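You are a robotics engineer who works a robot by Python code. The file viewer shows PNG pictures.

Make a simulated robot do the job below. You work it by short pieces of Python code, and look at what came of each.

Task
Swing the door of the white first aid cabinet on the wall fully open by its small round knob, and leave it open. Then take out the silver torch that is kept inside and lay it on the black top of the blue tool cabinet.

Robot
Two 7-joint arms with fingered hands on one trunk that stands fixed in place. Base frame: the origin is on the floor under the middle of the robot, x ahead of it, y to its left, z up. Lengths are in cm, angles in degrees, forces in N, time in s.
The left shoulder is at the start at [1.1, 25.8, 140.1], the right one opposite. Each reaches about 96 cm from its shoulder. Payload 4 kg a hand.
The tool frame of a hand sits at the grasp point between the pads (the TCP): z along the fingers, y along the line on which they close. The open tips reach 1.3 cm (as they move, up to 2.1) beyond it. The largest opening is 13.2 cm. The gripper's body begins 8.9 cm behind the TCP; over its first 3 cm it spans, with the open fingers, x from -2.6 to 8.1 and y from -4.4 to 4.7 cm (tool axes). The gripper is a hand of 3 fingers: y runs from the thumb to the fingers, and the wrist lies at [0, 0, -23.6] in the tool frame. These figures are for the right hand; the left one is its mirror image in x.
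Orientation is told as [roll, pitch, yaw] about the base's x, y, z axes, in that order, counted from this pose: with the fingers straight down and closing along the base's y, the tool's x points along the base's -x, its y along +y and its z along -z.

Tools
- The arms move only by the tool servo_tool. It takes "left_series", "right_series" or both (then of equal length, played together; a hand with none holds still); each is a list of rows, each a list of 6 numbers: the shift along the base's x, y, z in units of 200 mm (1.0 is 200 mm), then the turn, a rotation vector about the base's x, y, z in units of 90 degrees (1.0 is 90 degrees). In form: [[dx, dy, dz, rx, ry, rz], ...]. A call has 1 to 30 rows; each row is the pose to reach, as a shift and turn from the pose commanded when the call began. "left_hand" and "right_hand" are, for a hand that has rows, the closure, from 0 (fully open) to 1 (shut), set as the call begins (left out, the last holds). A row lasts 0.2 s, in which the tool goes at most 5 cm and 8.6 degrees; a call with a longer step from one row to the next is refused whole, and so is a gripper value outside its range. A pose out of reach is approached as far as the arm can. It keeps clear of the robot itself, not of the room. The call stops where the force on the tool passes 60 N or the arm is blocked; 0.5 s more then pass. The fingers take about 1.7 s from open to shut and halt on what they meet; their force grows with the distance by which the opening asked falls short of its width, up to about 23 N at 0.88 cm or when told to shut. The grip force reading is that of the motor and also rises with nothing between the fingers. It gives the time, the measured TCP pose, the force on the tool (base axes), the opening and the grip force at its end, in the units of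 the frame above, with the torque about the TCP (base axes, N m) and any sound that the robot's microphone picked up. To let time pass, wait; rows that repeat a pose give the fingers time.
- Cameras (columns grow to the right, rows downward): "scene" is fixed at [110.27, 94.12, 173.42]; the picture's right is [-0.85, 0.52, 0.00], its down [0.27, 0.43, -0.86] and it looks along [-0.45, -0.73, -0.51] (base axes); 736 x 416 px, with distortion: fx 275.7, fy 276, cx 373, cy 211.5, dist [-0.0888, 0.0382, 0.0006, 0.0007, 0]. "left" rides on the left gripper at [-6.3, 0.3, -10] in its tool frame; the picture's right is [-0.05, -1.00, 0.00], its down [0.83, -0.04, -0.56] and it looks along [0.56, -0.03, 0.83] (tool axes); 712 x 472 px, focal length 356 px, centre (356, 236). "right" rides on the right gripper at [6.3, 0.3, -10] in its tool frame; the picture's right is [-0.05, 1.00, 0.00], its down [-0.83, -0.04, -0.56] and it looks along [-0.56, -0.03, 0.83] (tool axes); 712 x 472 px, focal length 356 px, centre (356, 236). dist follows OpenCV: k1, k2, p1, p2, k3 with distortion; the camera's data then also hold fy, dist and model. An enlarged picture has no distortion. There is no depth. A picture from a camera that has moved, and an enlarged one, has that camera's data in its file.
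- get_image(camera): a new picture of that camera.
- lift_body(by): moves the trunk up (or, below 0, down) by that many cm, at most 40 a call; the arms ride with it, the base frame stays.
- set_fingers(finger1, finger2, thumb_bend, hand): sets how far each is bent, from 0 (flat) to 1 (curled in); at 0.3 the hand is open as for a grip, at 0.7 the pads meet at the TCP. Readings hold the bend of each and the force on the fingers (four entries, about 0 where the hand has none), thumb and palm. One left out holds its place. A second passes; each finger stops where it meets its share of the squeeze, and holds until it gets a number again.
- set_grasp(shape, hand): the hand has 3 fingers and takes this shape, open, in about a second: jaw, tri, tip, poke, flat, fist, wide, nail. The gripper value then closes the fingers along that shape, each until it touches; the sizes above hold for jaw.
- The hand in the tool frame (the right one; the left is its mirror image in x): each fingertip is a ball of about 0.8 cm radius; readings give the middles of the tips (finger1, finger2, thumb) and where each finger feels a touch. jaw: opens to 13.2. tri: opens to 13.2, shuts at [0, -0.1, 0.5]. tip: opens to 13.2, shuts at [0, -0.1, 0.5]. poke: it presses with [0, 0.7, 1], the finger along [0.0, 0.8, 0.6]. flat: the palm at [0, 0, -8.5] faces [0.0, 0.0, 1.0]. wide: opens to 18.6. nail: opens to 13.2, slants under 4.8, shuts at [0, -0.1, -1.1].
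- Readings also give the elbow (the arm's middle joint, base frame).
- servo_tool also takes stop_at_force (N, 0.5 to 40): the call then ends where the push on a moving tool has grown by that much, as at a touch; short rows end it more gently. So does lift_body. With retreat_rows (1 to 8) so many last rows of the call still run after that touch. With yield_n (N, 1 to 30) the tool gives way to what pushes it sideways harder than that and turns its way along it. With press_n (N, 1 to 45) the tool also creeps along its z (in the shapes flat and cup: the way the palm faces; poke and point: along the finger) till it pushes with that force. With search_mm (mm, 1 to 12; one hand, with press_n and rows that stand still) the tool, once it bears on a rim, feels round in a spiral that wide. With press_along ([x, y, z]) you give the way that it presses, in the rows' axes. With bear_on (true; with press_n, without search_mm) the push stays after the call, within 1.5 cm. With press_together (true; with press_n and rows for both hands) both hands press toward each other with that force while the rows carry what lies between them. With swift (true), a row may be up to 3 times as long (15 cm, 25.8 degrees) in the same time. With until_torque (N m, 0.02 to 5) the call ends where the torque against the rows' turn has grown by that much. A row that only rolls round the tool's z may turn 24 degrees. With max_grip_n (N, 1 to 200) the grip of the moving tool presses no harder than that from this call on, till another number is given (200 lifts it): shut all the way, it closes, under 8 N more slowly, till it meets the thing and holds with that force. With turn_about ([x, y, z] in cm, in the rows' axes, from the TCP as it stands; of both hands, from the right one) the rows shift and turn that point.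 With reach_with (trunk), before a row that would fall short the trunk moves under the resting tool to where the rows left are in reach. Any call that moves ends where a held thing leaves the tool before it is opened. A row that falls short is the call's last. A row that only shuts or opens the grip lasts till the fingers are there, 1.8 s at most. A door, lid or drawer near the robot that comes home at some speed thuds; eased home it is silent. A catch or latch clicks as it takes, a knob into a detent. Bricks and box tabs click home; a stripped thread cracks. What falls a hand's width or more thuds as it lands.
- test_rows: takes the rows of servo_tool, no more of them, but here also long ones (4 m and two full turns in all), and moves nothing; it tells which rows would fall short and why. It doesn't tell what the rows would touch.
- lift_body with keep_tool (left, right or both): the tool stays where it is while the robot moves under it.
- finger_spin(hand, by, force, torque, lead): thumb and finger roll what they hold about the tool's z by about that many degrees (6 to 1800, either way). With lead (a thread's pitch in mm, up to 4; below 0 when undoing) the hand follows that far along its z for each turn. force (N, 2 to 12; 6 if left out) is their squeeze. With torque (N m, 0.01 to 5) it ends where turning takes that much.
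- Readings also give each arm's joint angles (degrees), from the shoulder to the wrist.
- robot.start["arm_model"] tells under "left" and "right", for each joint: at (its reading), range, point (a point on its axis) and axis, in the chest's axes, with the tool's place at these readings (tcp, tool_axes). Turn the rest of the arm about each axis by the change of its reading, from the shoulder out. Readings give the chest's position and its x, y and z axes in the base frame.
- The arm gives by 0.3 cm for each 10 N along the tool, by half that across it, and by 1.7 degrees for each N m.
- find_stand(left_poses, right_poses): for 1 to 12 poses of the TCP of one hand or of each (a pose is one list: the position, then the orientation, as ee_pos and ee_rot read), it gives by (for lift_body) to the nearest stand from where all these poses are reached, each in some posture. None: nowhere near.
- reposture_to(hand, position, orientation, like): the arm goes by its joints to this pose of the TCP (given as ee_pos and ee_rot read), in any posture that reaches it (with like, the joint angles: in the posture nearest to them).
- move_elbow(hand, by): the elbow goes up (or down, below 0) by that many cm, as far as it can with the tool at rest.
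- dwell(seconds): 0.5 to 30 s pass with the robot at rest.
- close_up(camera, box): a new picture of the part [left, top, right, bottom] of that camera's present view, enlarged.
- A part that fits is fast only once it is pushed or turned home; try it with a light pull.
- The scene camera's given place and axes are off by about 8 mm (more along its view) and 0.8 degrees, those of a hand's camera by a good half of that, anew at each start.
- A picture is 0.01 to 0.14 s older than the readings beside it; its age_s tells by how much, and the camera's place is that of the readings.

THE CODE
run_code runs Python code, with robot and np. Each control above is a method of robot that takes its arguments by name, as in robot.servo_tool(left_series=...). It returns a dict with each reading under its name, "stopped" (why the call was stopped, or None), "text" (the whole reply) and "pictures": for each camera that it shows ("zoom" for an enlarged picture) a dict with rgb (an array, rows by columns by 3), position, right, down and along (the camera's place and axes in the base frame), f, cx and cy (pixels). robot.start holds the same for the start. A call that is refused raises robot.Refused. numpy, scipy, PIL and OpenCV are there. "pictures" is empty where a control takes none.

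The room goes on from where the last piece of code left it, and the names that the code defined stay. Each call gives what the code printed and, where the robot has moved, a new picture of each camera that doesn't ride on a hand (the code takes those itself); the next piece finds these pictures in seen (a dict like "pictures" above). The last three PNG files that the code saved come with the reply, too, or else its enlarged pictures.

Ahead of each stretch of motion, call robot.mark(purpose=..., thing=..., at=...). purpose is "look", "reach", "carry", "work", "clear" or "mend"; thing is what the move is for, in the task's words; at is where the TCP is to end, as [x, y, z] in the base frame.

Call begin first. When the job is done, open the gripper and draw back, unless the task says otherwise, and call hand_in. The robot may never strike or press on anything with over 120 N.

Request:
begin()

```text
The code runs in /workdir/runs/start0.
time: 0.0
left_ee_pos: [33.6, -4.93, 157.06]
left_ee_rot: [0.0, 0.0, 0.0]
left_contact_force: [-0.7, 0.1, 0.5]
left_moment: [0.0, 0.0, 0.04]
left_grip_width: 13.2
left_grasp_force: 0.1
left_shape: jaw
left_bend: [0.3, 0.3, 0.3]
left_finger forces: [0.0, 0.1, 0.1, 0.1, 0.0, 0.1]
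left_fingertips: [[-1.21, 7.4, 0.5], [1.19, 7.42, 0.52], [0.0, -7.6, 0.43]]
left_joint angles: [143.5, 9.6, -99.6, 69.2, -40.1, 107.9, -26.6]
left_elbow: [22.18, 28.1, 167.16]
right_ee_pos: [32.18, -44.17, 152.99]
right_ee_rot: [0.0, -0.1, -0.1]
right_contact_force: [0.0, 0.2, 0.3]
right_moment: [0.01, 0.0, 0.04]
right_grip_width: 13.19
right_grasp_force: 0.0
right_shape: jaw
right_bend: [0.3, 0.3, 0.3]
right_finger forces: [0.0, 0.0, 0.0, 0.1, 0.1, 0.0]
right_fingertips: [[1.2, 7.4, 0.47], [-1.23, 7.41, 0.44], [0.03, -7.52, 0.27]]
right_joint angles: [18.1, 139.2, -2.7, 92.7, -40.9, 104.0, 89.8]
right_elbow: [-3.83, -48.15, 165.46]
trunk travel left (down, up): [-42.5, 3.7]
chest position: [-2.83, -0.21, 140.06]
chest axes: [[1.0, -0.0002, -0.0057], [0.0002, 1.0, 0.0017], [0.0057, -0.0017, 1.0]]
at 0 s; pictures: scene
```

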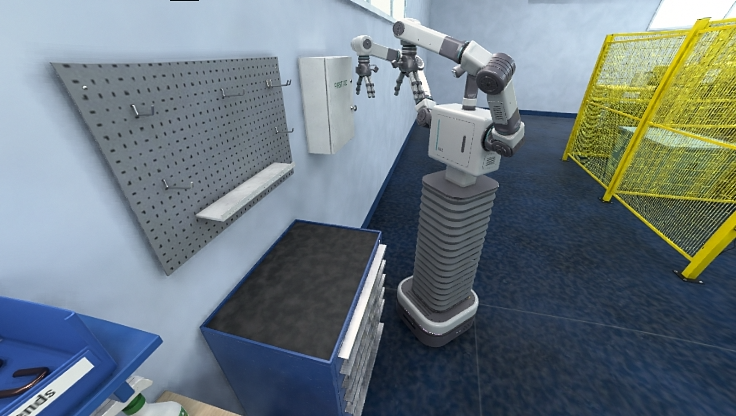

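```python
from PIL import Image
import cv2
print(robot.start.keys())
print({k:(v if k!='rgb' else v.shape) for k,v in robot.start['pictures']['scene'].items()})
print(robot.start['arm_model'])
def save(p,name):
    Image.fromarray(p['rgb']).save(name)
r=robot.close_up(camera='scene',box=[280,30,400,170]); z1=r['pictures']['zoom']; save(z1,'z1.png')
print({k:(v if k!='rgb' else v.shape) for k,v in z1.items()})
r=robot.get_image(camera='left'); L0=r['pictures']['left']; save(L0,'l.png')
r=robot.get_image(camera='right'); R0=r['pictures']['right']; save(R0,'r.png')
print({k:(v if k!='rgb' else v.shape) for k,v in R0.items()})
```

```text
dict_keys(['stopped', 'text', 'time', 'left_ee_pos', 'left_ee_rot', 'left_contact_force', 'left_moment', 'left_grip_width', 'left_grasp_force', 'left_shape', 'left_bend', 'left_finger forces', 'left_fingertips', 'left_joint angles', 'left_elbow', 'right_ee_pos', 'right_ee_rot', 'right_contact_force', 'right_moment', 'right_grip_width', 'right_grasp_force', 'right_shape', 'right_bend', 'right_finger forces', 'right_fingertips', 'right_joint angles', 'right_elbow', 'trunk travel left (down, up)', 'chest position', 'chest axes', 'pictures', 'arm_model'])
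{'position': array([110.27,  94.12, 173.42]), 'right': array([-0.8534,  0.5212,  0.    ]), 'down': array([ 0.2656,  0.4349, -0.8604]), 'along': array([-0.4485, -0.7343, -0.5096]), 'f': 275.7, 'cx': 373.0, 'cy': 211.5, 'fy': 276.0, 'dist': array([-0.0888,  0.0382,  0.0006,  0.0007,  0.    ]), 'model': 'radial', 'age_s': 0.103, 'rgb': (416, 736, 3)}
{'left': {'at': [143.5, 9.57, -99.64, 69.22, -40.05, 107.9, -26.58], 'range': [[-66.0, 170.0], [-23.0, 147.0], [-147.0, 147.0], [2.0, 144.0], [-164.0, 164.0], [-115.0, 115.0], [-172.0, 172.0]], 'point': [[3.8, 18.71, 0.06], [3.8, 26.06, 0.04], [9.76, 27.77, 8.13], [24.41, 28.69, 27.09], [30.93, 20.15, 33.13], [35.87, -4.28, 41.04], [35.9, -4.3, 35.54]], 'axis': [[0.0, -1.0, 0.0017], [-0.8048, 0.001, 0.5936], [-0.5853, -0.1677, -0.7933], [0.7768, 0.1641, -0.6079], [-0.4247, 0.8494, -0.3134], [0.8938, 0.4484, 0.0041], [-0.0065, 0.0038, 1.0]], 'slides': [False, False, False, False, False, False, False], 'tcp': [36.02, -4.37, 17.4], 'tool_axes': [[-1.0, -0.0011, -0.0065], [-0.001, 1.0, -0.0038], [0.0065, -0.0038, -1.0]]}, 'right': {'at': [18.15, 139.24, -2.68, 92.74, -40.93, 103.95, 89.83], 'range': [[-66.0, 170.0], [-23.0, 147.0], [-147.0, 147.0], [2.0, 144.0], [-164.0, 164.0], [-115.0, 115.0], [-172.0, 172.0]], 'point': [[3.8, -18.22, 0.12], [3.8, -25.58, 0.13], [1.38, -32.21, 7.47], [-1.23, -47.82, 25.5], [9.71, -49.92, 30.78], [34.26, -43.5, 37.06], [34.31, -43.51, 31.56]], 'axis': [[0.0, -1.0, 0.0017], [-0.9498, -0.0005, -0.3128], [-0.237, -0.6516, 0.7206], [-0.1596, 0.7578, 0.6327], [0.9685, -0.0038, 0.2488], [0.0045, 1.0, -0.0024], [0.008, -0.0025, -1.0]], 'slides': [False, False, False, False, False, False, False], 'tcp': [34.45, -43.56, 13.43], 'tool_axes': [[-1.0, 0.0016, -0.008], [0.0016, 1.0, -0.0024], [0.008, -0.0025,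 -1.0]]}}
{'position': array([110.27,  94.12, 173.42]), 'right': array([-0.8534,  0.5212,  0.    ]), 'down': array([ 0.2656,  0.4349, -0.8604]), 'along': array([-0.4485, -0.7343, -0.5096]), 'f': 777.5, 'cx': 465.6, 'cy': 533.2, 'age_s': 0.103, 'rgb': (416, 736, 3)}
{'position': array([ 25.78, -43.85, 162.88]), 'right': array([0.0535, 0.9986, 0.0021]), 'down': array([ 0.8303, -0.0457,  0.5554]), 'along': array([ 0.5547, -0.0279, -0.8316]), 'f': 356.0, 'cx': 356.0, 'cy': 236.0, 'age_s': 0.045, 'rgb': (472, 712, 3)}
at 0 s; pictures: z1.png, l.png, r.png
```

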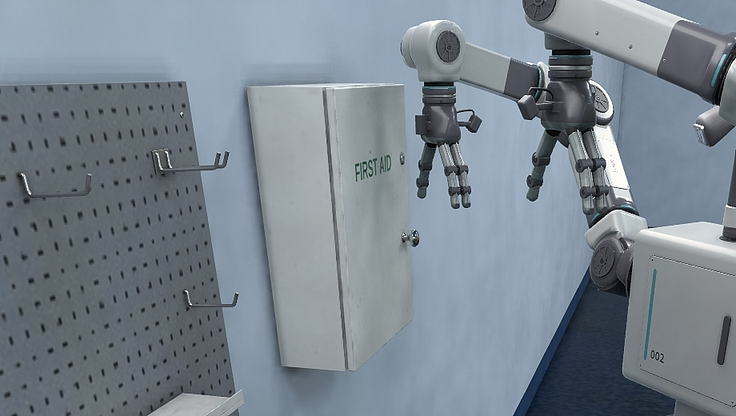

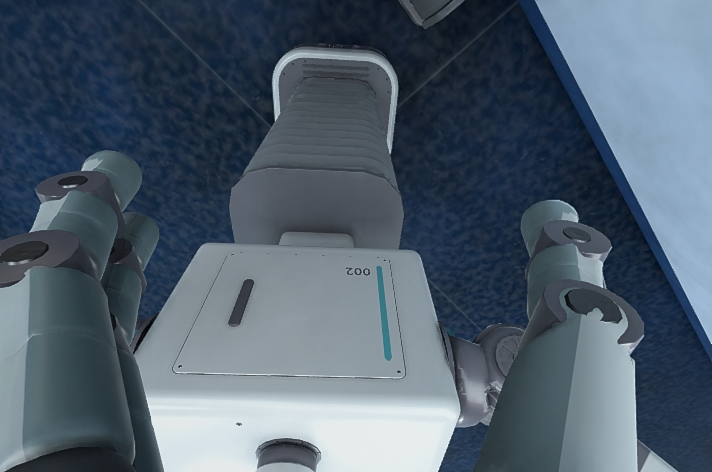

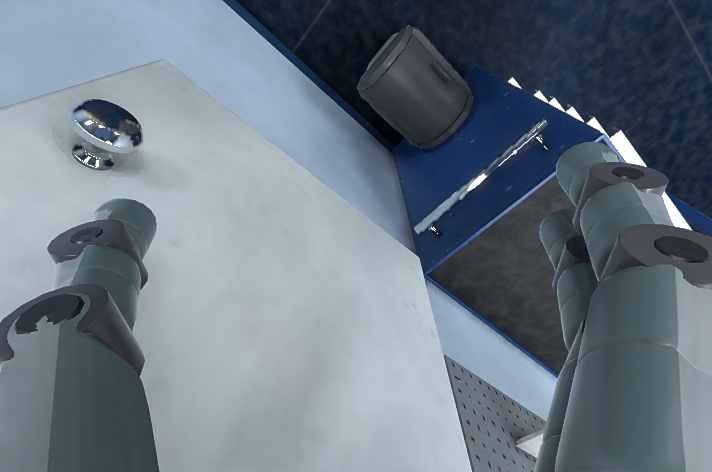

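```python
def ray(p,u,v):
    f=p['f']; fy=p.get('fy',f)
    if 'dist' in p and p.get('dist') is not None:
        K=np.array([[f,0,p['cx']],[0,fy,p['cy']],[0,0,1]])
        x,y=cv2.undistortPoints(np.array([[[u,v]]],float),K,np.array(p['dist']))[0,0]
    else:
        x=(u-p['cx'])/f; y=(v-p['cy'])/fy
    d=x*np.array(p['right'])+y*np.array(p['down'])+np.array(p['along'])
    return np.array(p['position'],float), d/np.linalg.norm(d)
def proj(p,X):
    X=np.array(X,float)-p['position']
    c=np.array([X@p['right'],X@p['down'],X@p['along']])
    f=p['f']; fy=p.get('fy',f)
    if 'dist' in p and p.get('dist') is not None:
        K=np.array([[f,0,p['cx']],[0,fy,p['cy']],[0,0,1]])
        return cv2.projectPoints(c[None],np.zeros(3),np.zeros(3),K,np.array(p['dist']))[0][0,0]
    return np.array([p['cx']+f*c[0]/c[2],p['cy']+fy*c[1]/c[2]])
def tri(*rays):
    A=np.zeros((3,3));b=np.zeros(3)
    for o,d in rays:
        M=np.eye(3)-np.outer(d,d);A+=M;b+=M@o
    X=np.linalg.solve(A,b)
    return X,[round(float(np.linalg.norm(np.cross(X-o,d))),2) for o,d in rays]
def onplane(r,p0,n):
    o,d=r; n=np.array(n,float); return o+d*((np.array(p0)-o)@n)/(d@n)
np.set_printoptions(precision=2,suppress=True)
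print('knob',tri(ray(z1,415,238),ray(R0,107,124)))
print('knob base',tri(ray(z1,404,238),ray(R0,93,155)))
print('door bottom free corner',tri(ray(z1,412,320),ray(R0,164,59)))
print('door bottom hinge corner',tri(ray(z1,354,370),ray(R0,419,259)))
r=robot.close_up(camera='scene',box=[295,45,375,165]); z2=r['pictures']['zoom']; save(z2,'z2.png')
r=robot.close_up(camera='scene',box=[190,200,400,416]); z3=r['pictures']['zoom']; save(z3,'z3.png')
r=robot.close_up(camera='right',box=[30,40,230,200]); z4=r['pictures']['zoom']; save(z4,'z4.png')
```

```text
knob (array([ 30.44, -57.1 , 143.9 ]), [0.19, 0.19])
knob base (array([ 32.14, -58.73, 143.8 ]), [0.15, 0.15])
door bottom free corner (array([ 29.37, -61.99, 125.52]), [0.26, 0.26])
door bottom hinge corner (array([ 54.73, -36.98, 125.55]), [0.05, 0.05])
at 0 s; pictures: z2.png, z3.png, z4.png
```

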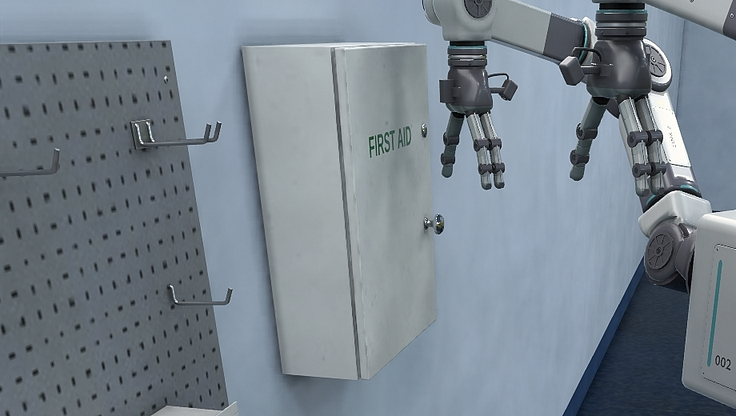

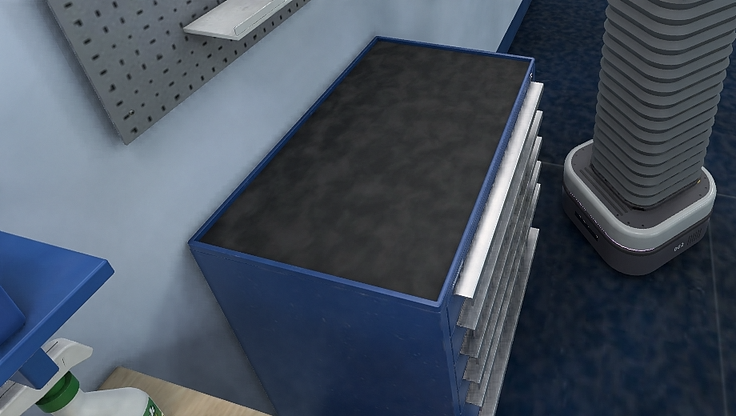

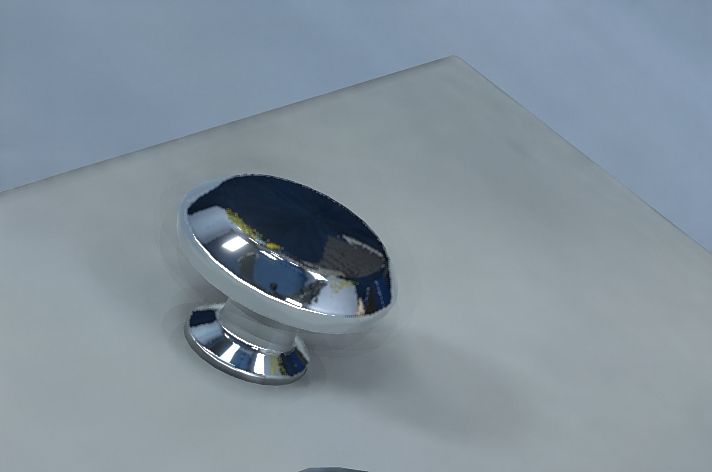

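```python
r=robot.close_up(camera='scene',box=[305,50,365,100]); z5=r['pictures']['zoom']; save(z5,'z5.png')
r=robot.close_up(camera='scene',box=[305,100,365,160]); z6=r['pictures']['zoom']; save(z6,'z6.png')
r=robot.close_up(camera='right',box=[340,180,560,472]); z7=r['pictures']['zoom']; save(z7,'z7.png')
```

```text
at 0 s; pictures: z5.png, z6.png, z7.png
```

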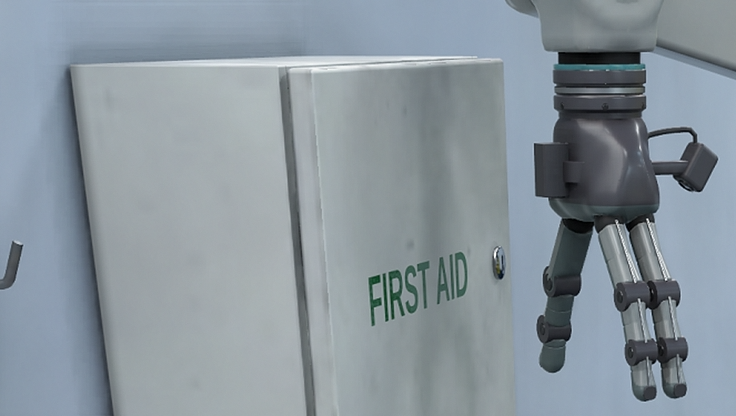

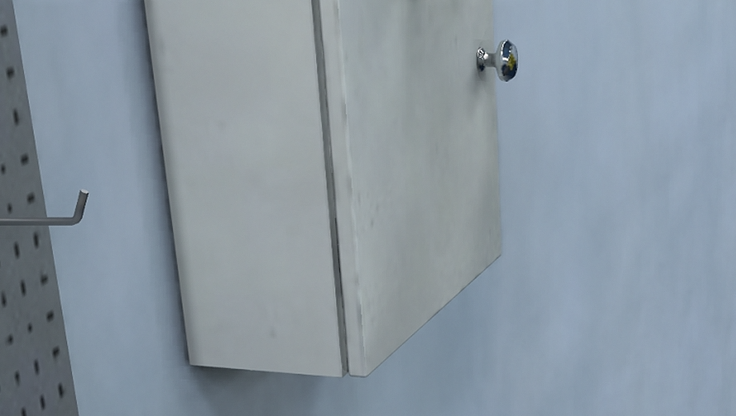

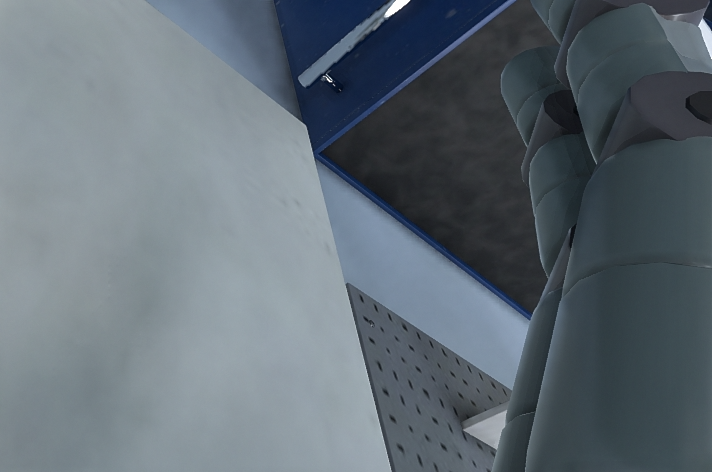

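```python
Pf,e=tri(ray(z6,501,255),ray(z4,455,55));print('free bottom',Pf,e)
Ph,e=tri(ray(z6,367,376),ray(z7,307,125));print('hinge bottom',Ph,e)
K,e=tri(ray(z6,505,61),ray(z4,288,253));print('knob head centre',K,e)
Kb,e=tri(ray(z6,481,59),ray(z4,246,344));print('knob base',Kb,e)
a=(Ph-Pf);a[2]=0;W=np.linalg.norm(a);a/=W;n=np.array([-a[1],a[0],0]);print(a,n,W,np.degrees(np.arctan2(a[1],a[0])))
def loc(X): X=np.array(X)-Ph; return np.array([X@a,X@n,X[2]+Ph[2]])
print('knob',loc(K),loc(Kb))
for nm,p,u,v in [('top hinge',z5,312,70),('top free',z5,503,60),('lock',z5,497,262)]:
    print(nm,loc(onplane(ray(p,u,v),Ph,n)))
for nm,p,u,v in [('back bottom',z6,190,364),('front bottom',z6,342,376),('door back bottom',z6,349,375),('back top',z5,70,65),('front top',z5,279,67)]:
    print(nm,loc(onplane(ray(p,u,v),Ph,a)))
# knob diameter
d=np.linalg.norm(K-z4['position']); 
o,d1=ray(z4,181,215);o,d2=ray(z4,397,293);print('dia',d*np.arccos(d1@d2))
# tool cabinet
C1,e=tri(ray(z3,377,37),ray(z7,315,153));print('cab far back',C1,loc(C1),e)
for u,v in [(377,37),(534,59),(440,305),(189,243)]:
    X=onplane(ray(z3,u,v),C1,[0,0,1]);print(X,loc(X))
print('pegboard corner',loc(tri(ray(z7,347,283),ray(robot.start['pictures']['scene'],294,174))[0]))
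```

```text
free bottom [ 29.32 -62.   125.53] [0.29, 0.29]
hinge bottom [ 54.47 -36.85 125.42] [0.12, 0.12]
knob head centre [ 30.58 -57.23 143.81] [0.16, 0.16]
knob base [ 32.18 -58.69 143.91] [0.16, 0.16]
[0.71 0.71 0.  ] [-0.71  0.71  0.  ] 35.567772057442035 44.98965864890777
knob [-31.3    2.47 143.81] [-31.2    0.32 143.91]
top hinge [ -0.09  -0.   171.29]
top free [-36.42   0.   171.37]
lock [-33.25  -0.   158.58]
back bottom [  0.   -15.   125.16]
front bottom [  0.    -1.99 125.2 ]
door back bottom [  0.    -1.39 125.33]
back top [  0.   -15.07 171.49]
front top [  0.    -1.97 171.43]
dia 3.294386478390893
cab far back [ 81.74 -30.13  96.85] [ 24.04 -14.52  96.85] [0.14, 0.14]
[ 81.67 -29.94  96.85] [ 24.12 -14.34  96.85]
[49.63  2.36 96.85] [24.3  31.15 96.85]
[97.49 49.98 96.85] [91.82 31.   96.85]
[129.79  17.74  96.85] [ 91.86 -14.64  96.85]
pegboard corner [ 21.66 -13.06 121.91]
at 0 s; pictures: none, as the robot has not moved
```

```python
from scipy.spatial.transform import Rotation as Rot
from scipy.optimize import least_squares
AM=robot.start['arm_model']
CH0=np.array(robot.start['chest position']); CA=np.array(robot.start['chest axes']).T
R0t=np.diag([-1.,1,-1])
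def rpy2R(r): return Rot.from_euler('xyz',r,degrees=True).as_matrix()@R0t
def R2rpy(R): return Rot.from_matrix(R@R0t.T).as_euler('xyz',degrees=True)
def rotm(ax,t):
    x,y,z=ax;c=np.cos(t);s=np.sin(t);C=1-c
    return np.array([[c+x*x*C,x*y*C-z*s,x*z*C+y*s],[y*x*C+z*s,c+y*y*C,y*z*C-x*s],[z*x*C-y*s,z*y*C+x*s,c+z*z*C]])
MM={h:dict(at=np.array(AM[h]['at']),pt=np.array(AM[h]['point']),ax=np.array([np.array(v)/np.linalg.norm(v) for v in AM[h]['axis']]),rg=np.array(AM[h]['range']),tcp=np.array(AM[h]['tcp']),R=np.array(AM[h]['tool_axes']).T) for h in ('left','right')}
def fk(h,q,dz=0):
    m=MM[h];R=CA.copy();t=CH0+[0,0,dz];pts=[];axs=[]
    for i in range(7):
        pts.append(R@m['pt'][i]+t);axs.append(R@m['ax'][i])
        Ri=rotm(m['ax'][i],np.radians(q[i]-m['at'][i]))
        t=t+R@(m['pt'][i]-Ri@m['pt'][i]);R=R@Ri
    return R@m['tcp']+t,R@m['R'],np.array(pts),np.array(axs)
for h in MM:
    p,R,pts,_=fk(h,MM[h]['at']);print(h,p,R2rpy(R));print(pts, np.linalg.norm(pts[3]-pts[1]),np.linalg.norm(pts[5]-pts[3]))
def ik(h,P,Rt,q0,dz=0,it=60,center=0.0):
    q=np.array(q0,float);rg=MM[h]['rg'];mid=rg.mean(1);half=(rg[:,1]-rg[:,0])/2
    for k in range(it):
        p,R,pts,axs=fk(h,q,dz)
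        e=np.r_[P-p,25*Rot.from_matrix(Rt@R.T).as_rotvec()]
        J=np.r_[np.cross(axs,p-pts).T,25*axs.T]
        w=np.ones(7)
        for _ in range(2):
            Jw=J*w;dq=w*(Jw.T@np.linalg.solve(Jw@Jw.T+1.0*np.eye(6),e))
            bad=((q<=rg[:,0]+1e-6)&(dq<0))|((q>=rg[:,1]-1e-6)&(dq>0))
            if not bad.any():break
            w[bad]=0
        if center and k<it-10:
            g=-((q-mid)/half)**5*center
            dq+=g-np.linalg.pinv(J)@(J@g)
        s=np.abs(dq).max()
        if s>0.3:dq*=0.3/s
        q=np.clip(q+np.degrees(dq),rg[:,0],rg[:,1])
        if np.linalg.norm(e)<0.02 and (not center or k>=it-10):break
    return q,np.linalg.norm(e)
def margin(h,q): rg=MM[h]['rg'];return min((q-rg[:,0]).min(),(rg[:,1]-q).min())
Z=np.array([0,0,1.])
H=np.array([Ph[0],Ph[1],0])-0.8*n
def Rz(d): return rotm(Z,np.radians(d))
Kc=np.array([Ph[0],Ph[1],0])-31.25*a+2.0*n+143.85*Z
def knobpose(th,side,up,roll):
    # side>0: hand comes from the free edge side; up>0: hand comes from below
    z=-n*np.cos(np.radians(side))+a*np.sin(np.radians(side));z=z*np.cos(np.radians(up))+Z*np.sin(np.radians(up))
    x=Z-z*(Z@z);x/=np.linalg.norm(x);y=np.cross(z,x)
    R=np.c_[x,y,z]@Rz(roll)
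    return H+Rz(-th)@(Kc-H),Rz(-th)@R
def segbox(p0,p1,th,rad):
    # clearance of a segment from the door at angle th
    s=np.linspace(0,1,15)[:,None];X=(Rz(th)@((p0+(p1-p0)*s)-H).T).T+H-[Ph[0],Ph[1],0]
    L=np.c_[X@a,X@n,X[:,2]];lo=np.array([-35.8,-1.5,125.3]);hi=np.array([0,0,171.4])
    return np.linalg.norm(np.maximum(0,np.maximum(lo-L,L-hi)),axis=1).min()-rad
rng=np.random.default_rng(0)
def sols(h,P,R,dz,N=10):
    out=[];rg=MM[h]['rg']
    for i in range(N):
        q,e=ik(h,P,R,rg[:,0]+(rg[:,1]-rg[:,0])*(0.15+0.7*rng.random(7)),dz,it=40)
        if e<0.1: out.append(q)
    return out
import time
t0=time.time()
for dz in (0,-20,-40):
  for side,up in ((0,0),(20,0),(0,20),(20,20),(35,0),(35,20)):
    row=[]
    for th in (0,45,60,75,90,105,120):
        P,R=knobpose(th,side,up,0)
        best=None
        for q in sols('right',P,R,dz,6):
            pts=fk('right',q,dz)[2];c=min(segbox(pts[3],pts[5],th,5),segbox(pts[1],pts[3],th,6))
            if c>0: best=max(best or 0,c)
        row.append('-' if best is None else '%d'%best)
    print(dz,side,up,row)
print(time.time()-t0)
```

```text
left [ 33.29  -4.62 157.25] [-0.12 -0.05  0.05]
[[  0.97  18.5  140.13]
 [  0.98  25.85 140.12]
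 [  6.98  27.54 148.18]
 [ 21.74  28.43 167.06]
 [ 28.29  19.88 173.05]
 [ 33.27  -4.57 180.89]
 [ 33.27  -4.58 175.39]] 34.10910020157387 37.58956936113967
right [ 31.69 -43.8  153.22] [-0.04 -0.13 -0.1 ]
[[  0.97 -18.43 140.13]
 [  0.97 -25.79 140.12]
 [ -1.41 -32.43 147.47]
 [ -3.92 -48.07 165.49]
 [  7.05 -50.18 170.7 ]
 [ 31.63 -43.78 176.85]
 [ 31.65 -43.78 171.35]] 34.11124305764624 37.57498206305144
0 0 0 ['-', '6', '9', '-', '-', '-', '-']
0 20 0 ['19', '-', '12', '8', '-', '-', '-']
0 0 20 ['-', '15', '13', '7', '-', '-', '-']
0 20 20 ['18', '-', '12', '8', '3', '-', '-']
0 35 0 ['17', '-', '13', '9', '-', '-', '-']
0 35 20 ['16', '-', '13', '12', '2', '-', '-']
-20 0 0 ['20', '14', '9', '7', '-', '-', '-']
-20 20 0 ['19', '13', '9', '6', '-', '-', '-']
-20 0 20 ['19', '7', '12', '10', '6', '-', '-']
-20 20 20 ['18', '-', '12', '11', '6', '-', '-']
-20 35 0 ['18', '13', '8', '7', '-', '-', '-']
-20 35 20 ['16', '-', '12', '11', '6', '-', '-']
-40 0 0 ['20', '19', '15', '10', '-', '-', '-']
-40 20 0 ['19', '12', '15', '10', '-', '-', '-']
-40 0 20 ['19', '19', '16', '13', '7', '-', '-']
-40 20 20 ['18', '18', '16', '13', '7', '-', '-']
-40 35 0 ['18', '17', '14', '9', '-', '-', '-']
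-40 35 20 ['16', '16', '12', '11', '7', '-', '-']
25.22388005256653
at 0 s; pictures: none, as the robot has not moved
```

```python
def track(h,fun,ths,q0,dz):
    q=q0;out=[]
    for th in ths:
        P,R=fun(th);q,e=ik(h,P,R,q,dz,it=25,center=0.05)
        if e>0.15:break
        pts=fk(h,q,dz)[2];c=min(segbox(pts[3],pts[5],th,5),segbox(pts[1],pts[3],th,6))
        out.append((th,q.copy(),c,pts[3]))
    return out
t0=time.time()
for dz in (-28,-41):
  for side,up in ((0,0),(0,20),(20,20),(0,30),(20,30),(35,30),(0,45),(20,45)):
    P,R=knobpose(70,side,up,0)
    res=[]
    for q in sols('right',P,R,dz,6):
        o=track('right',lambda t:knobpose(t,side,up,0),np.arange(70,160,3),q,dz)
        o=[x for x in o if x[2]>0]
        if o:res.append(o[-1])
    if res:
        b=max(res,key=lambda x:x[0]);print(dz,side,up,b[0],b[1].round(),round(b[2]),b[3])
print(time.time()-t0)
for dz in (0,-20,-40):
  for side,up in ((0,0),(20,0),(20,-20),(20,20)):
    print('left',dz,side,up,[int(len(sols('left',*knobpose(th,side,up,0),dz,5))>0) for th in (30,45,60,75,90,105,120,135,150)])
```

```text
-28 0 0 79 [  82.  -23.   -8.   70. -144. -115.  101.] 8 [ 32.2  -12.12 110.89]
-28 0 20 97 [  83.  -17.  -12.   52. -155. -115.   98.] 3 [ 33.47 -15.48 111.09]
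-28 20 20 100 [  83.  -22.  -16.   51. -142. -115.  106.] 2 [ 32.35 -12.46 111.19]
-28 0 30 109 [  86.  -22.  -21.   41.   13.  115. -100.] 1 [ 32.27 -12.23 112.52]
-28 20 30 109 [  86.  -20.  -14.   38. -149. -115.  106.] 0 [ 32.83 -13.63 112.79]
-28 35 30 109 [ 82. -18. -42.  63.  50. 111. -93.] 1 [ 32.68 -13.4  109.95]
-28 0 45 121 [  88.  -11.  -47.   35.   33.  110. -114.] 0 [ 33.87 -16.86 113.23]
-28 20 45 121 [  88.  -15.  -47.   39.   44.  110. -100.] 0 [ 33.3  -14.95 112.89]
-41 0 0 76 [ 107.  -23.    0.   48. -139. -115.  103.] 9 [ 30.1  -12.55 110.93]
-41 0 20 94 [ 106.  -18.   -7.   29. -149. -115.  101.] 3 [ 31.02 -14.9  111.04]
-41 20 20 97 [ 107.  -22.  -15.   29. -129. -115.  108.] 2 [ 29.97 -12.44 111.14]
-41 0 30 103 [ 106.  -15.  -43.   36.   47.  112. -104.] 2 [ 31.37 -14.68 109.9 ]
-41 20 30 103 [ 108.  -15.  -39.   25. -113. -114.  104.] 1 [ 30.86 -14.85 111.39]
-41 35 30 106 [ 108.  -19.  -39.   25. -104. -113.  111.] 1 [ 30.28 -13.04 111.02]
-41 0 45 115 [ 104.  -14.  -50.   28.   49.  104. -108.] 2 [ 31.87 -15.3  109.04]
-41 20 45 115 [ 112.  -18.  -47.    3. -112. -110.  107.] 0 [ 29.34 -12.92 113.03]
12.105571269989014
left 0 0 0 [1, 1, 1, 1, 1, 1, 0, 0, 0]
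left 0 20 0 [0, 1, 1, 1, 1, 1, 1, 0, 0]
left 0 20 -20 [1, 1, 1, 1, 1, 1, 1, 0, 0]
left 0 20 20 [0, 1, 1, 1, 1, 1, 1, 0, 0]
left -20 0 0 [1, 1, 1, 1, 1, 1, 0, 0, 0]
left -20 20 0 [1, 1, 1, 1, 1, 1, 0, 0, 0]
left -20 20 -20 [1, 1, 1, 1, 1, 1, 0, 0, 0]
left -20 20 20 [1, 1, 1, 1, 1, 1, 1, 0, 0]
left -40 0 0 [1, 1, 1, 1, 1, 0, 0, 0, 0]
left -40 20 0 [1, 1, 1, 1, 1, 0, 0, 0, 0]
left -40 20 -20 [0, 0, 1, 1, 1, 0, 0, 0, 0]
left -40 20 20 [1, 1, 1, 1, 1, 1, 0, 0, 0]
at 0 s; pictures: none, as the robot has not moved
```

```python
def pose6(P,R): return [float(x) for x in np.r_[P,R2rpy(R)]]
t0=time.time()
for th in (0,30,45,60):
  for side,up in ((0,0),(-25,0),(-40,0),(-25,-25),(20,0)):
    r=robot.find_stand(left_poses=[pose6(*knobpose(th,side,up,0))])
    print(th,side,up,{k:v for k,v in r.items() if k not in('pictures','text')} if th==0 and side==0 else '',r['text'][:150])
print(time.time()-t0)
```

```text
code7:6: UserWarning: Gimbal lock detected. Setting third angle to zero since it is not possible to uniquely determine all angles.
  r=robot.find_stand(left_poses=[pose6(*knobpose(th,side,up,0))])
0 0 0 {'stopped': None, 'by': None} by: None
0 -25 0  by: None
0 -40 0  by: None
0 -25 -25  by: None
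0 20 0  by: None
30 0 0  by: 0.0
30 -25 0  by: 0.0
30 -40 0  by: 0.0
30 -25 -25  by: 0.0
30 20 0  by: None
45 0 0  by: 0.0
45 -25 0  by: 0.0
45 -40 0  by: 0.0
45 -25 -25  by: 0.0
45 20 0  by: 0.0
60 0 0  by: 0.0
60 -25 0  by: 0.0
60 -40 0  by: 0.0
60 -25 -25  by: 0.0
60 20 0  by: 0.0
2.242027759552002
at 0 s; pictures: scene
```

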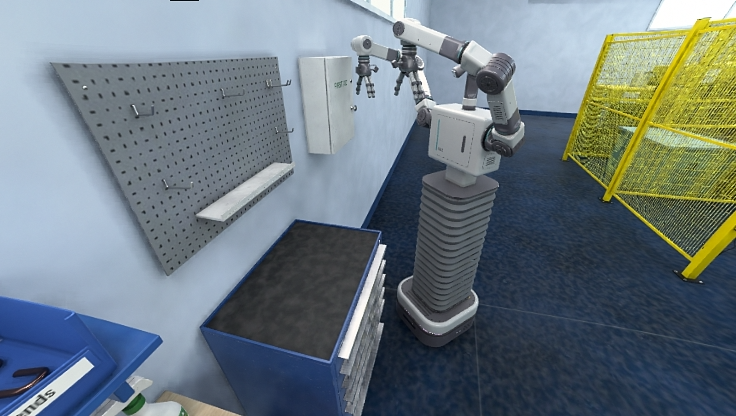

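```python
import warnings; warnings.filterwarnings('ignore')
t0=time.time()
for dz in (-30,-36,-41):
  for side,up in ((0,35),(20,35),(0,45),(20,45),(0,55),(30,55)):
    P,R=knobpose(70,side,up,0)
    res=[]
    for q in sols('right',P,R,dz,5):
        o=track('right',lambda t:knobpose(t,side,up,0),np.arange(70,160,3),q,dz)
        if o:res.append(o)
    if res:
        b=max(res,key=lambda x:x[-1][0]);print(dz,side,up,b[-1][0],b[-1][1].round(),[(x[0],round(x[2])) for x in b[::4]+[b[-1]]])
for side,up in ((0,20),(0,30),(0,45),(20,35),(0,55)):
    for mx in (90,100,110,120):
        r=robot.find_stand(right_poses=[pose6(*knobpose(th,side,up,0)) for th in (0,20,40,60,80,mx)])
        print(side,up,mx,r['by'],end=' | ')
    print()
print(time.time()-t0)
def overlay(p,Kb,prof,name):
    im=p['rgb'].copy()
    for nn,rr in prof:
        pts=np.array([proj(p,Kb+nn*n+rr*(np.cos(t)*a+np.sin(t)*Z)) for t in np.linspace(0,2*np.pi,60)])
        cv2.polylines(im,[np.round(pts*16).astype(np.int32)],False,(255,0,0),1,cv2.LINE_AA,4)
    Image.fromarray(im).save(name)
Kb0=Kb-((Kb-Ph)@n)*n
overlay(z4,Kb0,[(0.1,0.95),(0.55,0.6),(1.9,1.62),(2.2,1.62)],'o1.png')
r=robot.close_up(camera='scene',box=[344,102,364,114]); z8=r['pictures']['zoom']; save(z8,'z8.png')
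```

```text
-30 0 35 112 [  92.  -13.  -13.   29. -163. -115.   92.] [(np.int64(70), 3), (np.int64(82), 6), (np.int64(94), 4), (np.int64(106), 0), (np.int64(112), 0)]
-30 20 35 112 [  91.  -16.  -25.   31. -139. -115.  102.] [(np.int64(70), 12), (np.int64(82), 8), (np.int64(94), 5), (np.int64(106), 2), (np.int64(112), 0)]
-30 0 45 121 [  98.  -12.  -16.   13. -163. -115.   87.] [(np.int64(70), 11), (np.int64(82), 7), (np.int64(94), 5), (np.int64(106), 2), (np.int64(118), -1), (np.int64(121), -2)]
-30 20 45 121 [  97.  -16.  -19.   14. -148. -115.  103.] [(np.int64(70), 11), (np.int64(82), 8), (np.int64(94), 6), (np.int64(106), 3), (np.int64(118), 0), (np.int64(121), -2)]
-30 0 55 127 [  99.   -5.  -62.   17. -122. -108.   77.] [(np.int64(70), 5), (np.int64(82), 5), (np.int64(94), 4), (np.int64(106), 3), (np.int64(118), 1), (np.int64(127), -1)]
-30 30 55 130 [ 94. -17. -53.  26.  56. 107. -94.] [(np.int64(70), 5), (np.int64(82), 6), (np.int64(94), 6), (np.int64(106), 5), (np.int64(118), 3), (np.int64(130), 0), (np.int64(130), 0)]
-36 0 35 109 [ 102.  -11.  -28.   21. -143. -115.   92.] [(np.int64(70), 13), (np.int64(82), 8), (np.int64(94), 5), (np.int64(106), 1), (np.int64(109), 0)]
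-36 20 35 112 [ 103.  -22.    4.   15. -161. -115.  110.] [(np.int64(70), 12), (np.int64(82), 8), (np.int64(94), 5), (np.int64(106), 2), (np.int64(112), -1)]
-36 0 45 118 [  98.  -13.  -49.   31.   42.  106. -111.] [(np.int64(70), 13), (np.int64(82), 10), (np.int64(94), 8), (np.int64(106), 6), (np.int64(118), 2), (np.int64(118), 2)]
-36 20 45 118 [ 106.  -16.  -47.    8. -116. -114.  104.] [(np.int64(70), 7), (np.int64(82), 7), (np.int64(94), 6), (np.int64(106), 4), (np.int64(118), -1), (np.int64(118), -1)]
-36 0 55 127 [ 100.  -13.  -57.   22.   50.  102. -114.] [(np.int64(70), 4), (np.int64(82), 6), (np.int64(94), 7), (np.int64(106), 6), (np.int64(118), 4), (np.int64(127), 1)]
-36 30 55 124 [ 100.  -10.  -54.   21. -112. -103.  102.] [(np.int64(70), 7), (np.int64(82), 6), (np.int64(94), 5), (np.int64(106), 4), (np.int64(118), 2), (np.int64(124), 1)]
-41 0 35 106 [ 111.  -13.  -38.   13. -128. -115.   95.] [(np.int64(70), 7), (np.int64(82), 7), (np.int64(94), 5), (np.int64(106), 0), (np.int64(106), 0)]
-41 20 35 109 [106. -19. -45.  35.  59. 110. -95.] [(np.int64(70), 13), (np.int64(82), 10), (np.int64(94), 7), (np.int64(106), 3), (np.int64(109), 2)]
-41 0 45 115 [ 105.  -14.  -51.   28.   50.  104. -108.] [(np.int64(70), 8), (np.int64(82), 9), (np.int64(94), 8), (np.int64(106), 6), (np.int64(115), 2)]
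-41 20 45 115 [ 112.  -18.  -47.    3. -112. -110.  107.] [(np.int64(70), 11), (np.int64(82), 8), (np.int64(94), 6), (np.int64(106), 4), (np.int64(115), 0)]
-41 0 55 124 [ 107.  -13.  -64.   20.   61.  100. -112.] [(np.int64(70), 10), (np.int64(82), 9), (np.int64(94), 8), (np.int64(106), 6), (np.int64(118), 4), (np.int64(124), 2)]
-41 30 55 121 [ 105.  -10.  -55.   21. -108.  -99.  103.] [(np.int64(70), 9), (np.int64(82), 7), (np.int64(94), 6), (np.int64(106), 4), (np.int64(118), 2), (np.int64(121), 2)]
0 20 90 -40.0 | 0 20 100 -40.0 | 0 20 110 None | 0 20 120 None | 
0 30 90 None | 0 30 100 None | 0 30 110 None | 0 30 120 None | 
0 45 90 None | 0 45 100 None | 0 45 110 None | 0 45 120 None | 
20 35 90 None | 20 35 100 None | 20 35 110 None | 20 35 120 None | 
0 55 90 0.0 | 0 55 100 0.0 | 0 55 110 0.0 | 0 55 120 0.0 | 
15.784124374389648
at 0 s; pictures: scene, o1.png, z8.png
```

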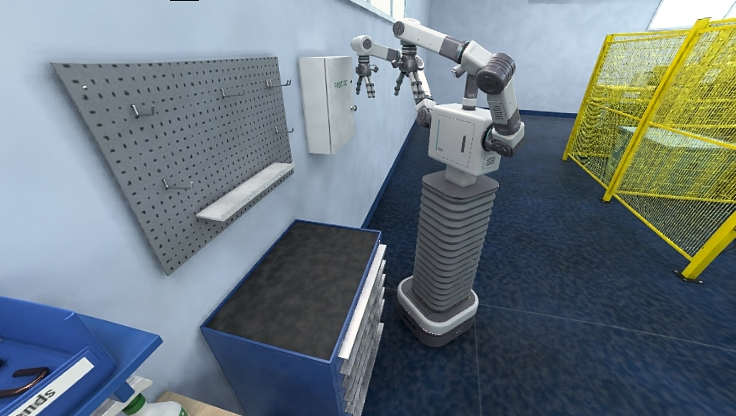

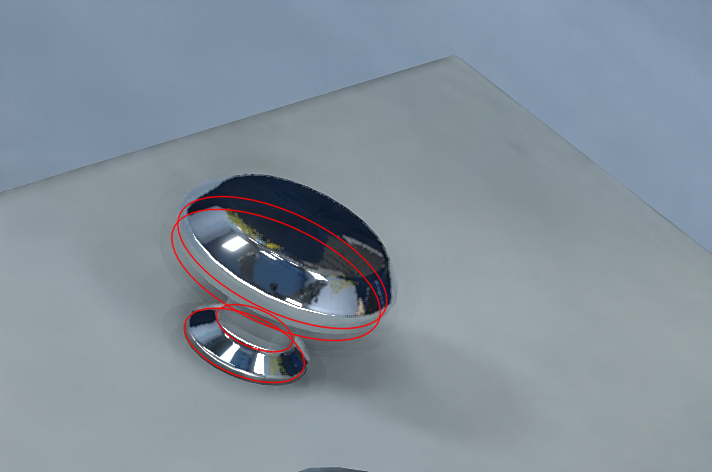

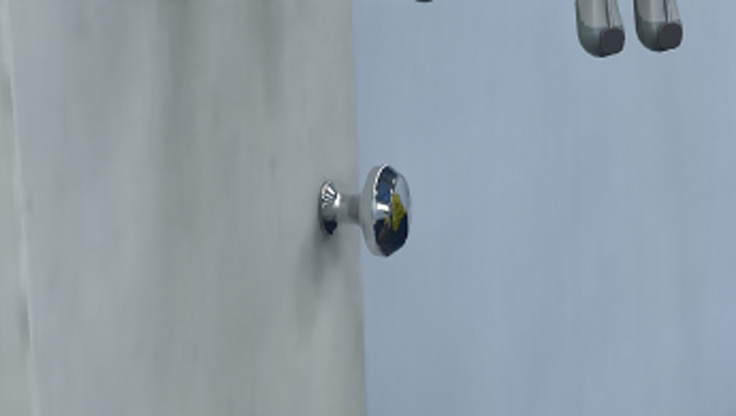

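```python
def selfclear(h,q,dz):
    p,R,pts,_=fk(h,q,dz)
    s=np.linspace(0,1,10)[:,None]
    X=np.r_[pts[3]+(pts[5]-pts[3])*s,pts[5]+(p-pts[5])*s, pts[2]+(pts[3]-pts[2])*s[4:]]-[0,0,dz]
    c=1e9
    for lo,hi in (([-14,-17,112],[10,17,147]),([-8,-7,147],[6,7,168])):
        c=min(c,np.linalg.norm(np.maximum(0,np.maximum(np.array(lo)-X,X-np.array(hi))),axis=1).min()-5)
    return c
t0=time.time()
for dz in (0,-10,-20,-30):
  for side,up in ((0,0),(0,-20),(0,20),(20,0),(20,-20),(20,20)):
    P,R=knobpose(75,side,up,0)
    res=[]
    for q in sols('left',P,R,dz,4):
        o=track('left',lambda t:knobpose(t,side,up,0),np.arange(75,180,4),q,dz)
        o2=track('left',lambda t:knobpose(t,side,up,0),np.arange(75,0,-4),q,dz)
        o2=[x for x in o2 if selfclear('left',x[1],dz)>0]
        if o and o2:res.append((int(o2[-1][0]),int(o[-1][0]),int(o[0][3][2])))
    print('L',dz,side,up,sorted(set(res)))
print(time.time()-t0)
```

```text
L 0 0 0 [(23, 107, 114), (23, 107, 136), (31, 107, 115)]
L 0 0 -20 [(23, 107, 154)]
L 0 0 20 [(27, 111, 114), (47, 111, 136), (51, 111, 111)]
L 0 20 0 [(47, 119, 136), (47, 119, 139), (59, 119, 145)]
L 0 20 -20 [(31, 115, 169), (55, 119, 153)]
L 0 20 20 [(43, 115, 142), (47, 119, 120), (51, 119, 122)]
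L -10 0 0 [(23, 107, 115), (23, 107, 120), (23, 107, 130), (23, 107, 142)]
L -10 0 -20 [(19, 107, 122), (23, 107, 120)]
L -10 0 20 [(27, 99, 143), (27, 111, 134), (39, 111, 115)]
L -10 20 0 [(27, 119, 133), (27, 119, 135), (31, 119, 114), (31, 119, 120)]
L -10 20 -20 [(27, 115, 122), (27, 115, 131), (27, 115, 157)]
L -10 20 20 [(43, 107, 149), (43, 119, 119), (55, 119, 103), (55, 119, 107)]
L -20 0 0 [(19, 107, 120), (19, 107, 124)]
L -20 0 -20 [(23, 103, 119), (23, 103, 137)]
L -20 0 20 [(23, 111, 104), (23, 111, 107), (23, 111, 117)]
L -20 20 0 [(27, 87, 151), (27, 115, 108), (27, 115, 123), (27, 115, 134)]
L -20 20 -20 [(27, 111, 118), (27, 111, 122), (63, 111, 151)]
L -20 20 20 [(31, 119, 110), (71, 119, 127)]
L -30 0 0 [(19, 99, 112), (19, 99, 130), (23, 99, 114)]
L -30 0 -20 [(27, 95, 136), (27, 95, 137), (47, 95, 139)]
L -30 0 20 [(23, 107, 106), (23, 107, 115), (23, 107, 123)]
L -30 20 0 [(27, 111, 108), (27, 111, 132), (55, 111, 136)]
L -30 20 -20 [(31, 103, 116)]
L -30 20 20 [(27, 87, 133), (27, 115, 100)]
22.045676469802856
at 0 s; pictures: none, as the robot has not moved
```

```python
t0=time.time()
for dz in (0,-10,-20,-30):
  for side,up in ((0,0),(0,-20),(0,20),(20,0),(20,-20),(-20,0),(-20,-20)):
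    P,R=knobpose(0,side,up,0)
    res=[]
    for q in sols('right',P,R,dz,8):
        o=track('right',lambda t:knobpose(t,side,up,0),np.arange(0,70,4),q,dz)
        if o:res.append((int(o[-1][0]),tuple(int(v) for v in o[0][1]),tuple(int(v) for v in o[0][3])))
    print('R',dz,side,up,sorted(set(res))[::-1][:2])
print(time.time()-t0)
r=robot.close_up(camera='scene',box=[400,20,540,180]); save(r['pictures']['zoom'],'z9.png')
```

```text
R 0 0 0 []
R 0 0 -20 [(0, (80, 134, -47, 141, -117, 68, -26), (-20, -51, 146)), (0, (68, -19, 37, 143, -47, -95, 43), (32, -16, 130))]
R 0 0 20 []
R 0 20 0 [(0, (-3, 17, 78, 143, -123, 72, -101), (0, -39, 108))]
R 0 20 -20 [(4, (108, 138, -69, 136, -102, 57, -65), (-21, -50, 133)), (4, (91, 144, -62, 135, -97, 44, -62), (-24, -47, 140))]
R 0 -20 0 []
R 0 -20 -20 [(48, (42, -4, 19, 139, -55, -96, 81), (26, -24, 117))]
R -10 0 0 [(0, (78, 136, -38, 143, -129, 63, -18), (-21, -50, 137))]
R -10 0 -20 [(56, (87, -18, 34, 131, -61, -96, 39), (33, -16, 131)), (56, (86, -17, 34, 131, -60, -97, 40), (33, -17, 130))]
R -10 0 20 []
R -10 20 0 [(4, (130, 134, -73, 136, -111, 57, -67), (-16, -52, 116)), (4, (0, 42, 78, 137, -123, 84, -85), (1, -51, 107))]
R -10 20 -20 [(44, (91, 132, -46, 125, -90, 60, -64), (-20, -52, 131)), (44, (82, 139, -44, 125, -84, 52, -65), (-22, -49, 135))]
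R -10 -20 0 [(68, (50, -12, 18, 138, -58, -73, 73), (28, -19, 111)), (68, (42, 5, 13, 139, -51, -87, 85), (25, -29, 107))]
R -10 -20 -20 [(52, (69, -11, 22, 127, -69, -92, 66), (33, -19, 120)), (52, (69, -11, 21, 127, -68, -92, 66), (33, -20, 120))]
R -20 0 0 [(68, (78, 0, 20, 133, -38, -100, 55), (34, -26, 115)), (68, (57, 36, 13, 138, -7, -113, 94), (25, -46, 108))]
R -20 0 -20 [(56, (99, -16, 39, 135, 113, 98, -155), (33, -18, 127)), (56, (94, -5, 24, 116, -59, -108, 49), (34, -23, 125))]
R -20 0 20 [(0, (72, -15, 29, 143, -25, -76, 42), (33, -18, 112)), (0, (69, -12, 28, 143, -24, -77, 46), (33, -19, 111))]
R -20 20 0 [(68, (118, -20, 50, 127, -50, -99, 16), (28, -16, 137)), (68, (100, -7, 36, 129, -34, -112, 33), (33, -23, 128))]
R -20 20 -20 [(48, (115, -12, 42, 113, -63, -109, 26), (30, -20, 136)), (48, (114, -12, 41, 113, -62, -110, 26), (30, -20, 136))]
R -20 -20 0 [(68, (72, -13, 19, 127, -64, -76, 64), (33, -19, 113)), (68, (72, -13, 18, 127, -64, -76, 64), (33, -19, 113))]
R -20 -20 -20 [(56, (86, -15, 28, 133, 104, 90, -134), (34, -18, 121)), (56, (84, -5, 18, 113, -71, -98, 66), (35, -23, 119))]
R -30 0 0 [(68, (93, 3, 15, 117, -41, -102, 58), (34, -28, 114)), (68, (87, 16, 8, 119, -29, -109, 69), (33, -35, 111))]
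R -30 0 -20 [(56, (118, -18, 38, 98, -79, -91, 48), (28, -16, 127)), (56, (107, -2, 20, 99, -60, -109, 54), (32, -25, 122))]
R -30 0 20 [(68, (90, -15, 27, 129, -35, -77, 41), (34, -18, 113)), (68, (84, -5, 22, 130, -31, -81, 50), (35, -23, 109))]
R -30 20 0 [(68, (111, -6, 32, 114, -40, -108, 38), (31, -23, 125)), (40, (81, 116, -18, 110, -98, 64, -64), (-12, -56, 115))]
R -30 20 -20 [(48, (129, -16, 52, 116, 104, 102, -166), (25, -18, 132)), (48, (121, -9, 44, 115, 112, 111, -163), (28, -22, 129))]
R -30 -20 0 [(68, (91, -14, 21, 111, -71, -75, 62), (34, -18, 113)), (68, (90, -13, 20, 111, -71, -76, 63), (34, -19, 113))]
R -30 -20 -20 [(56, (105, -14, 27, 95, -85, -88, 66), (32, -18, 121)), (56, (98, 1, 12, 96, -69, -103, 70), (34, -27, 118))]
21.68909215927124
at 0 s; pictures: z9.png
```

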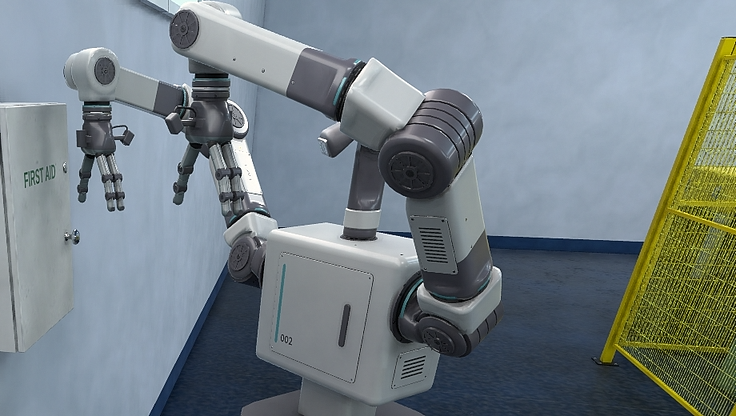

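```python
from scipy.spatial.transform import Slerp
from scipy.interpolate import PchipInterpolator
S=robot.start
def cur(h,s=None):
    s=s or S
    return np.array(s[h+'_ee_pos'],float),rpy2R(s[h+'_ee_rot'])
def torows(base,poses):
    P0,R0_=base
    return [[float(x) for x in np.r_[(P-P0)/20,Rot.from_matrix(R@R0_.T).as_rotvec(degrees=True)/90]] for P,R in poses]
def ang(Ra,Rb): return np.degrees(np.linalg.norm(Rot.from_matrix(Ra@Rb.T).as_rotvec()))
def path(wps,N=None,dp=3.5,dr=7.0,ease=True):
    # smooth path through the waypoints (the first is the present pose)
    c=np.r_[0,np.cumsum([max(np.linalg.norm(b[0]-a_[0])/dp,ang(b[1],a_[1])/dr,1e-3) for a_,b in zip(wps[:-1],wps[1:])])]
    if N is None:N=int(np.ceil(c[-1]))+(2 if ease else 0)
    if ease and N>4:
        v=np.ones(N);v[0]=v[-1]=0.4;v[1]=v[-2]=0.8;u=np.cumsum(v)/v.sum()
    else:u=np.arange(1,N+1)/N
    u=np.minimum(u*c[-1],c[-1])
    f=PchipInterpolator(c,np.array([w[0] for w in wps]));sl=Slerp(c,Rot.from_matrix([w[1] for w in wps]))
    return [(f(t),sl(t).as_matrix()) for t in u]
def back(pose,d): return pose[0]-d*pose[1][:,2],pose[1]
def sim(h,poses,q0,dz,show=3):
    q=np.array(q0,float)
    for i,(P,R) in enumerate(poses):
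        q,e=ik(h,P,R,q,dz,it=22,center=0.02)
        if i%show==0 or i==len(poses)-1:
            pts=fk(h,q,dz)[2];print(i,P.round(),q.round(),'el',pts[3].round(),'wr',pts[5].round(),'e%.1f'%e,'self%.0f'%selfclear(h,q,dz))
    return q
for dz in (-12,-16,-20):
  for side,up,roll in ((12,-15,40),(12,-15,-40),(20,-15,-50),(5,-18,-15)):
    G=knobpose(0,side,up,roll)
    if dz==-12:print('x',G[1][:,0]@a,G[1][:,0]@Z,'turn',ang(G[1],cur('right')[1]))
    ps=path([(cur('right')[0]+[0,0,dz],cur('right')[1]),back(G,7)],N=12)+[back(G,3),G]+[knobpose(t,side,up,roll) for t in range(4,53,4)]
    r=robot.test_rows(right_series=torows(cur('right'),[(P-[0,0,dz],R) for P,R in ps]))
    print(dz,side,up,roll,r['text'][:400])
```

```text
x -0.5875191535983179 0.7399421116938479 turn 123.74461435835103
-12 12 -15 40 right hand would fall short: row 24, 25, 26, 27 (row 24: joint 2, 6 at its end (1 is at the shoulder); short by 0.4 cm and 1.0 degrees; another posture of the arm reaches the last pose; with reach_with the robot looks for a place from which the rows are in reach)
right fingertips at the last pose, as now bent (base frame): [[17.7, -30.6, 152.2], [19.2, -30.0, 150.4], [30.0, -31.7, 160.6]]
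x 0.6699631627942951 0.7399421116938479 turn 174.34051265056786
-12 12 -15 -40 right hand would fall short: row 8, 9, 10, 11, 12, 13, 14, 15, 16, 24, 25, 26, 27 (row 8: joint 2, 7 at its end (1 is at the shoulder); short by 0.5 cm and 8.0 degrees; another posture of the arm reaches the last pose; with reach_with the robot looks for a place from which the rows are in reach)
right fingertips at the last pose, as now bent (base frame): [[19.4, -33.0, 161.4], [17.8, -32.6, 159.6
x 0.7767467225181712 0.6208851530148456 turn 160.117060081692
-12 20 -15 -50 right hand would fall short: row 9, 10, 11, 12, 13, 14, 15, 16, 17, 18, 19, 20, 21, 22, 23, 24, 25, 26, 27 (row 9: joint 2, 7 at its end (1 is at the shoulder); short by 1.0 cm and 13.0 degrees; another posture of the arm reaches the last pose; with reach_with the robot looks for a place from which the rows are in reach)
right fingertips at the last pose, as now bent (base frame): [[20.9, -33.5, 1
x 0.2838490598787322 0.918650051349999 turn 159.93011674175915
-12 5 -18 -15 right hand would fall short: row 24, 25, 26, 27 (row 24: joint 2, 6 at its end (1 is at the shoulder); short by 2.1 cm and 4.0 degrees; another posture of the arm reaches the last pose; with reach_with the robot looks for a place from which the rows are in reach)
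right fingertips at the last pose, as now bent (base frame): [[17.2, -31.8, 158.8], [16.6, -31.0, 156.6], [31.4, -30.6, 154.0]]
-16 12 -15 40 right hand would fall short: row 24, 25, 26, 27 (row 24: joint 2, 6 at its end (1 is at the shoulder); short by 0.8 cm and 2.0 degrees; another posture of the arm reaches the last pose; with reach_with the robot looks for a place from which the rows are in reach)
right fingertips at the last pose, as now bent (base frame): [[17.7, -30.6, 156.2], [19.2, -30.0, 154.4], [30.0, -31.7, 164.6]]
-16 12 -15 -40 right hand would fall short: row 8, 9, 10, 11, 12, 13, 14, 15, 16, 24, 25, 26, 27 (row 8: joint 2, 7 at its end (1 is at the shoulder); short by 0.6 cm and 8.0 degrees; another posture of the arm reaches the last pose; with reach_with the robot looks for a place from which the rows are in reach)
right fingertips at the last pose, as now bent (base frame): [[19.4, -33.0, 165.4], [17.8, -32.6, 163.6
-16 20 -15 -50 right hand would fall short: row 9, 10, 11, 12, 13, 14, 15, 16, 17, 18, 19, 20, 21, 22, 23, 24, 25, 26, 27 (row 9: joint 2, 7 at its end (1 is at the shoulder); short by 1.0 cm and 13.0 degrees; another posture of the arm reaches the last pose; with reach_with the robot looks for a place from which the rows are in reach)
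right fingertips at the last pose, as now bent (base frame): [[20.9, -33.5, 1
-16 5 -18 -15 right hand would fall short: row 23, 24, 25, 26, 27 (row 23: joint 2, 6 at its end (1 is at the shoulder); short by 0.6 cm and 1.0 degrees; another posture of the arm reaches the last pose; with reach_with the robot looks for a place from which the rows are in reach)
right fingertips at the last pose, as now bent (base frame): [[17.2, -31.8, 162.8], [16.6, -31.0, 160.6], [31.4, -30.6, 158.0]]
-20 12 -15 40 right hand would fall short: row 24, 25, 26, 27 (row 24: joint 2, 6 at its end (1 is at the shoulder); short by 1.3 cm and 3.0 degrees; another posture of the arm reaches the last pose; with reach_with the robot looks for a place from which the rows are in reach)
right fingertips at the last pose, as now bent (base frame): [[17.7, -30.6, 160.2], [19.2, -30.0, 158.4], [30.0, -31.7, 168.6]]
-20 12 -15 -40 right hand would fall short: row 8, 9, 10, 11, 12, 13, 14, 15, 16, 24, 25, 26, 27 (row 8: joint 2, 7 at its end (1 is at the shoulder); short by 0.7 cm and 8.0 degrees; another posture of the arm reaches the last pose; with reach_with the robot looks for a place from which the rows are in reach)
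right fingertips at the last pose, as now bent (base frame): [[19.4, -33.0, 169.4], [17.8, -32.6, 167.6
-20 20 -15 -50 right hand would fall short: row 9, 10, 11, 12, 13, 14, 15, 16, 17, 18, 19, 20, 21, 22, 23, 24, 25, 26, 27 (row 9: joint 2, 7 at its end (1 is at the shoulder); short by 1.2 cm and 13.0 degrees; another posture of the arm reaches the last pose; with reach_with the robot looks for a place from which the rows are in reach)
right fingertips at the last pose, as now bent (base frame): [[20.9, -33.5, 1
-20 5 -18 -15 right hand would fall short: row 23, 24, 25, 26, 27 (row 23: joint 2, 6 at its end (1 is at the shoulder); short by 1.2 cm and 2.0 degrees; another posture of the arm reaches the last pose; with reach_with the robot looks for a place from which the rows are in reach)
right fingertips at the last pose, as now bent (base frame): [[17.2, -31.8, 166.8], [16.6, -31.0, 164.6], [31.4, -30.6, 162.0]]
at 0 s; pictures: scene
```

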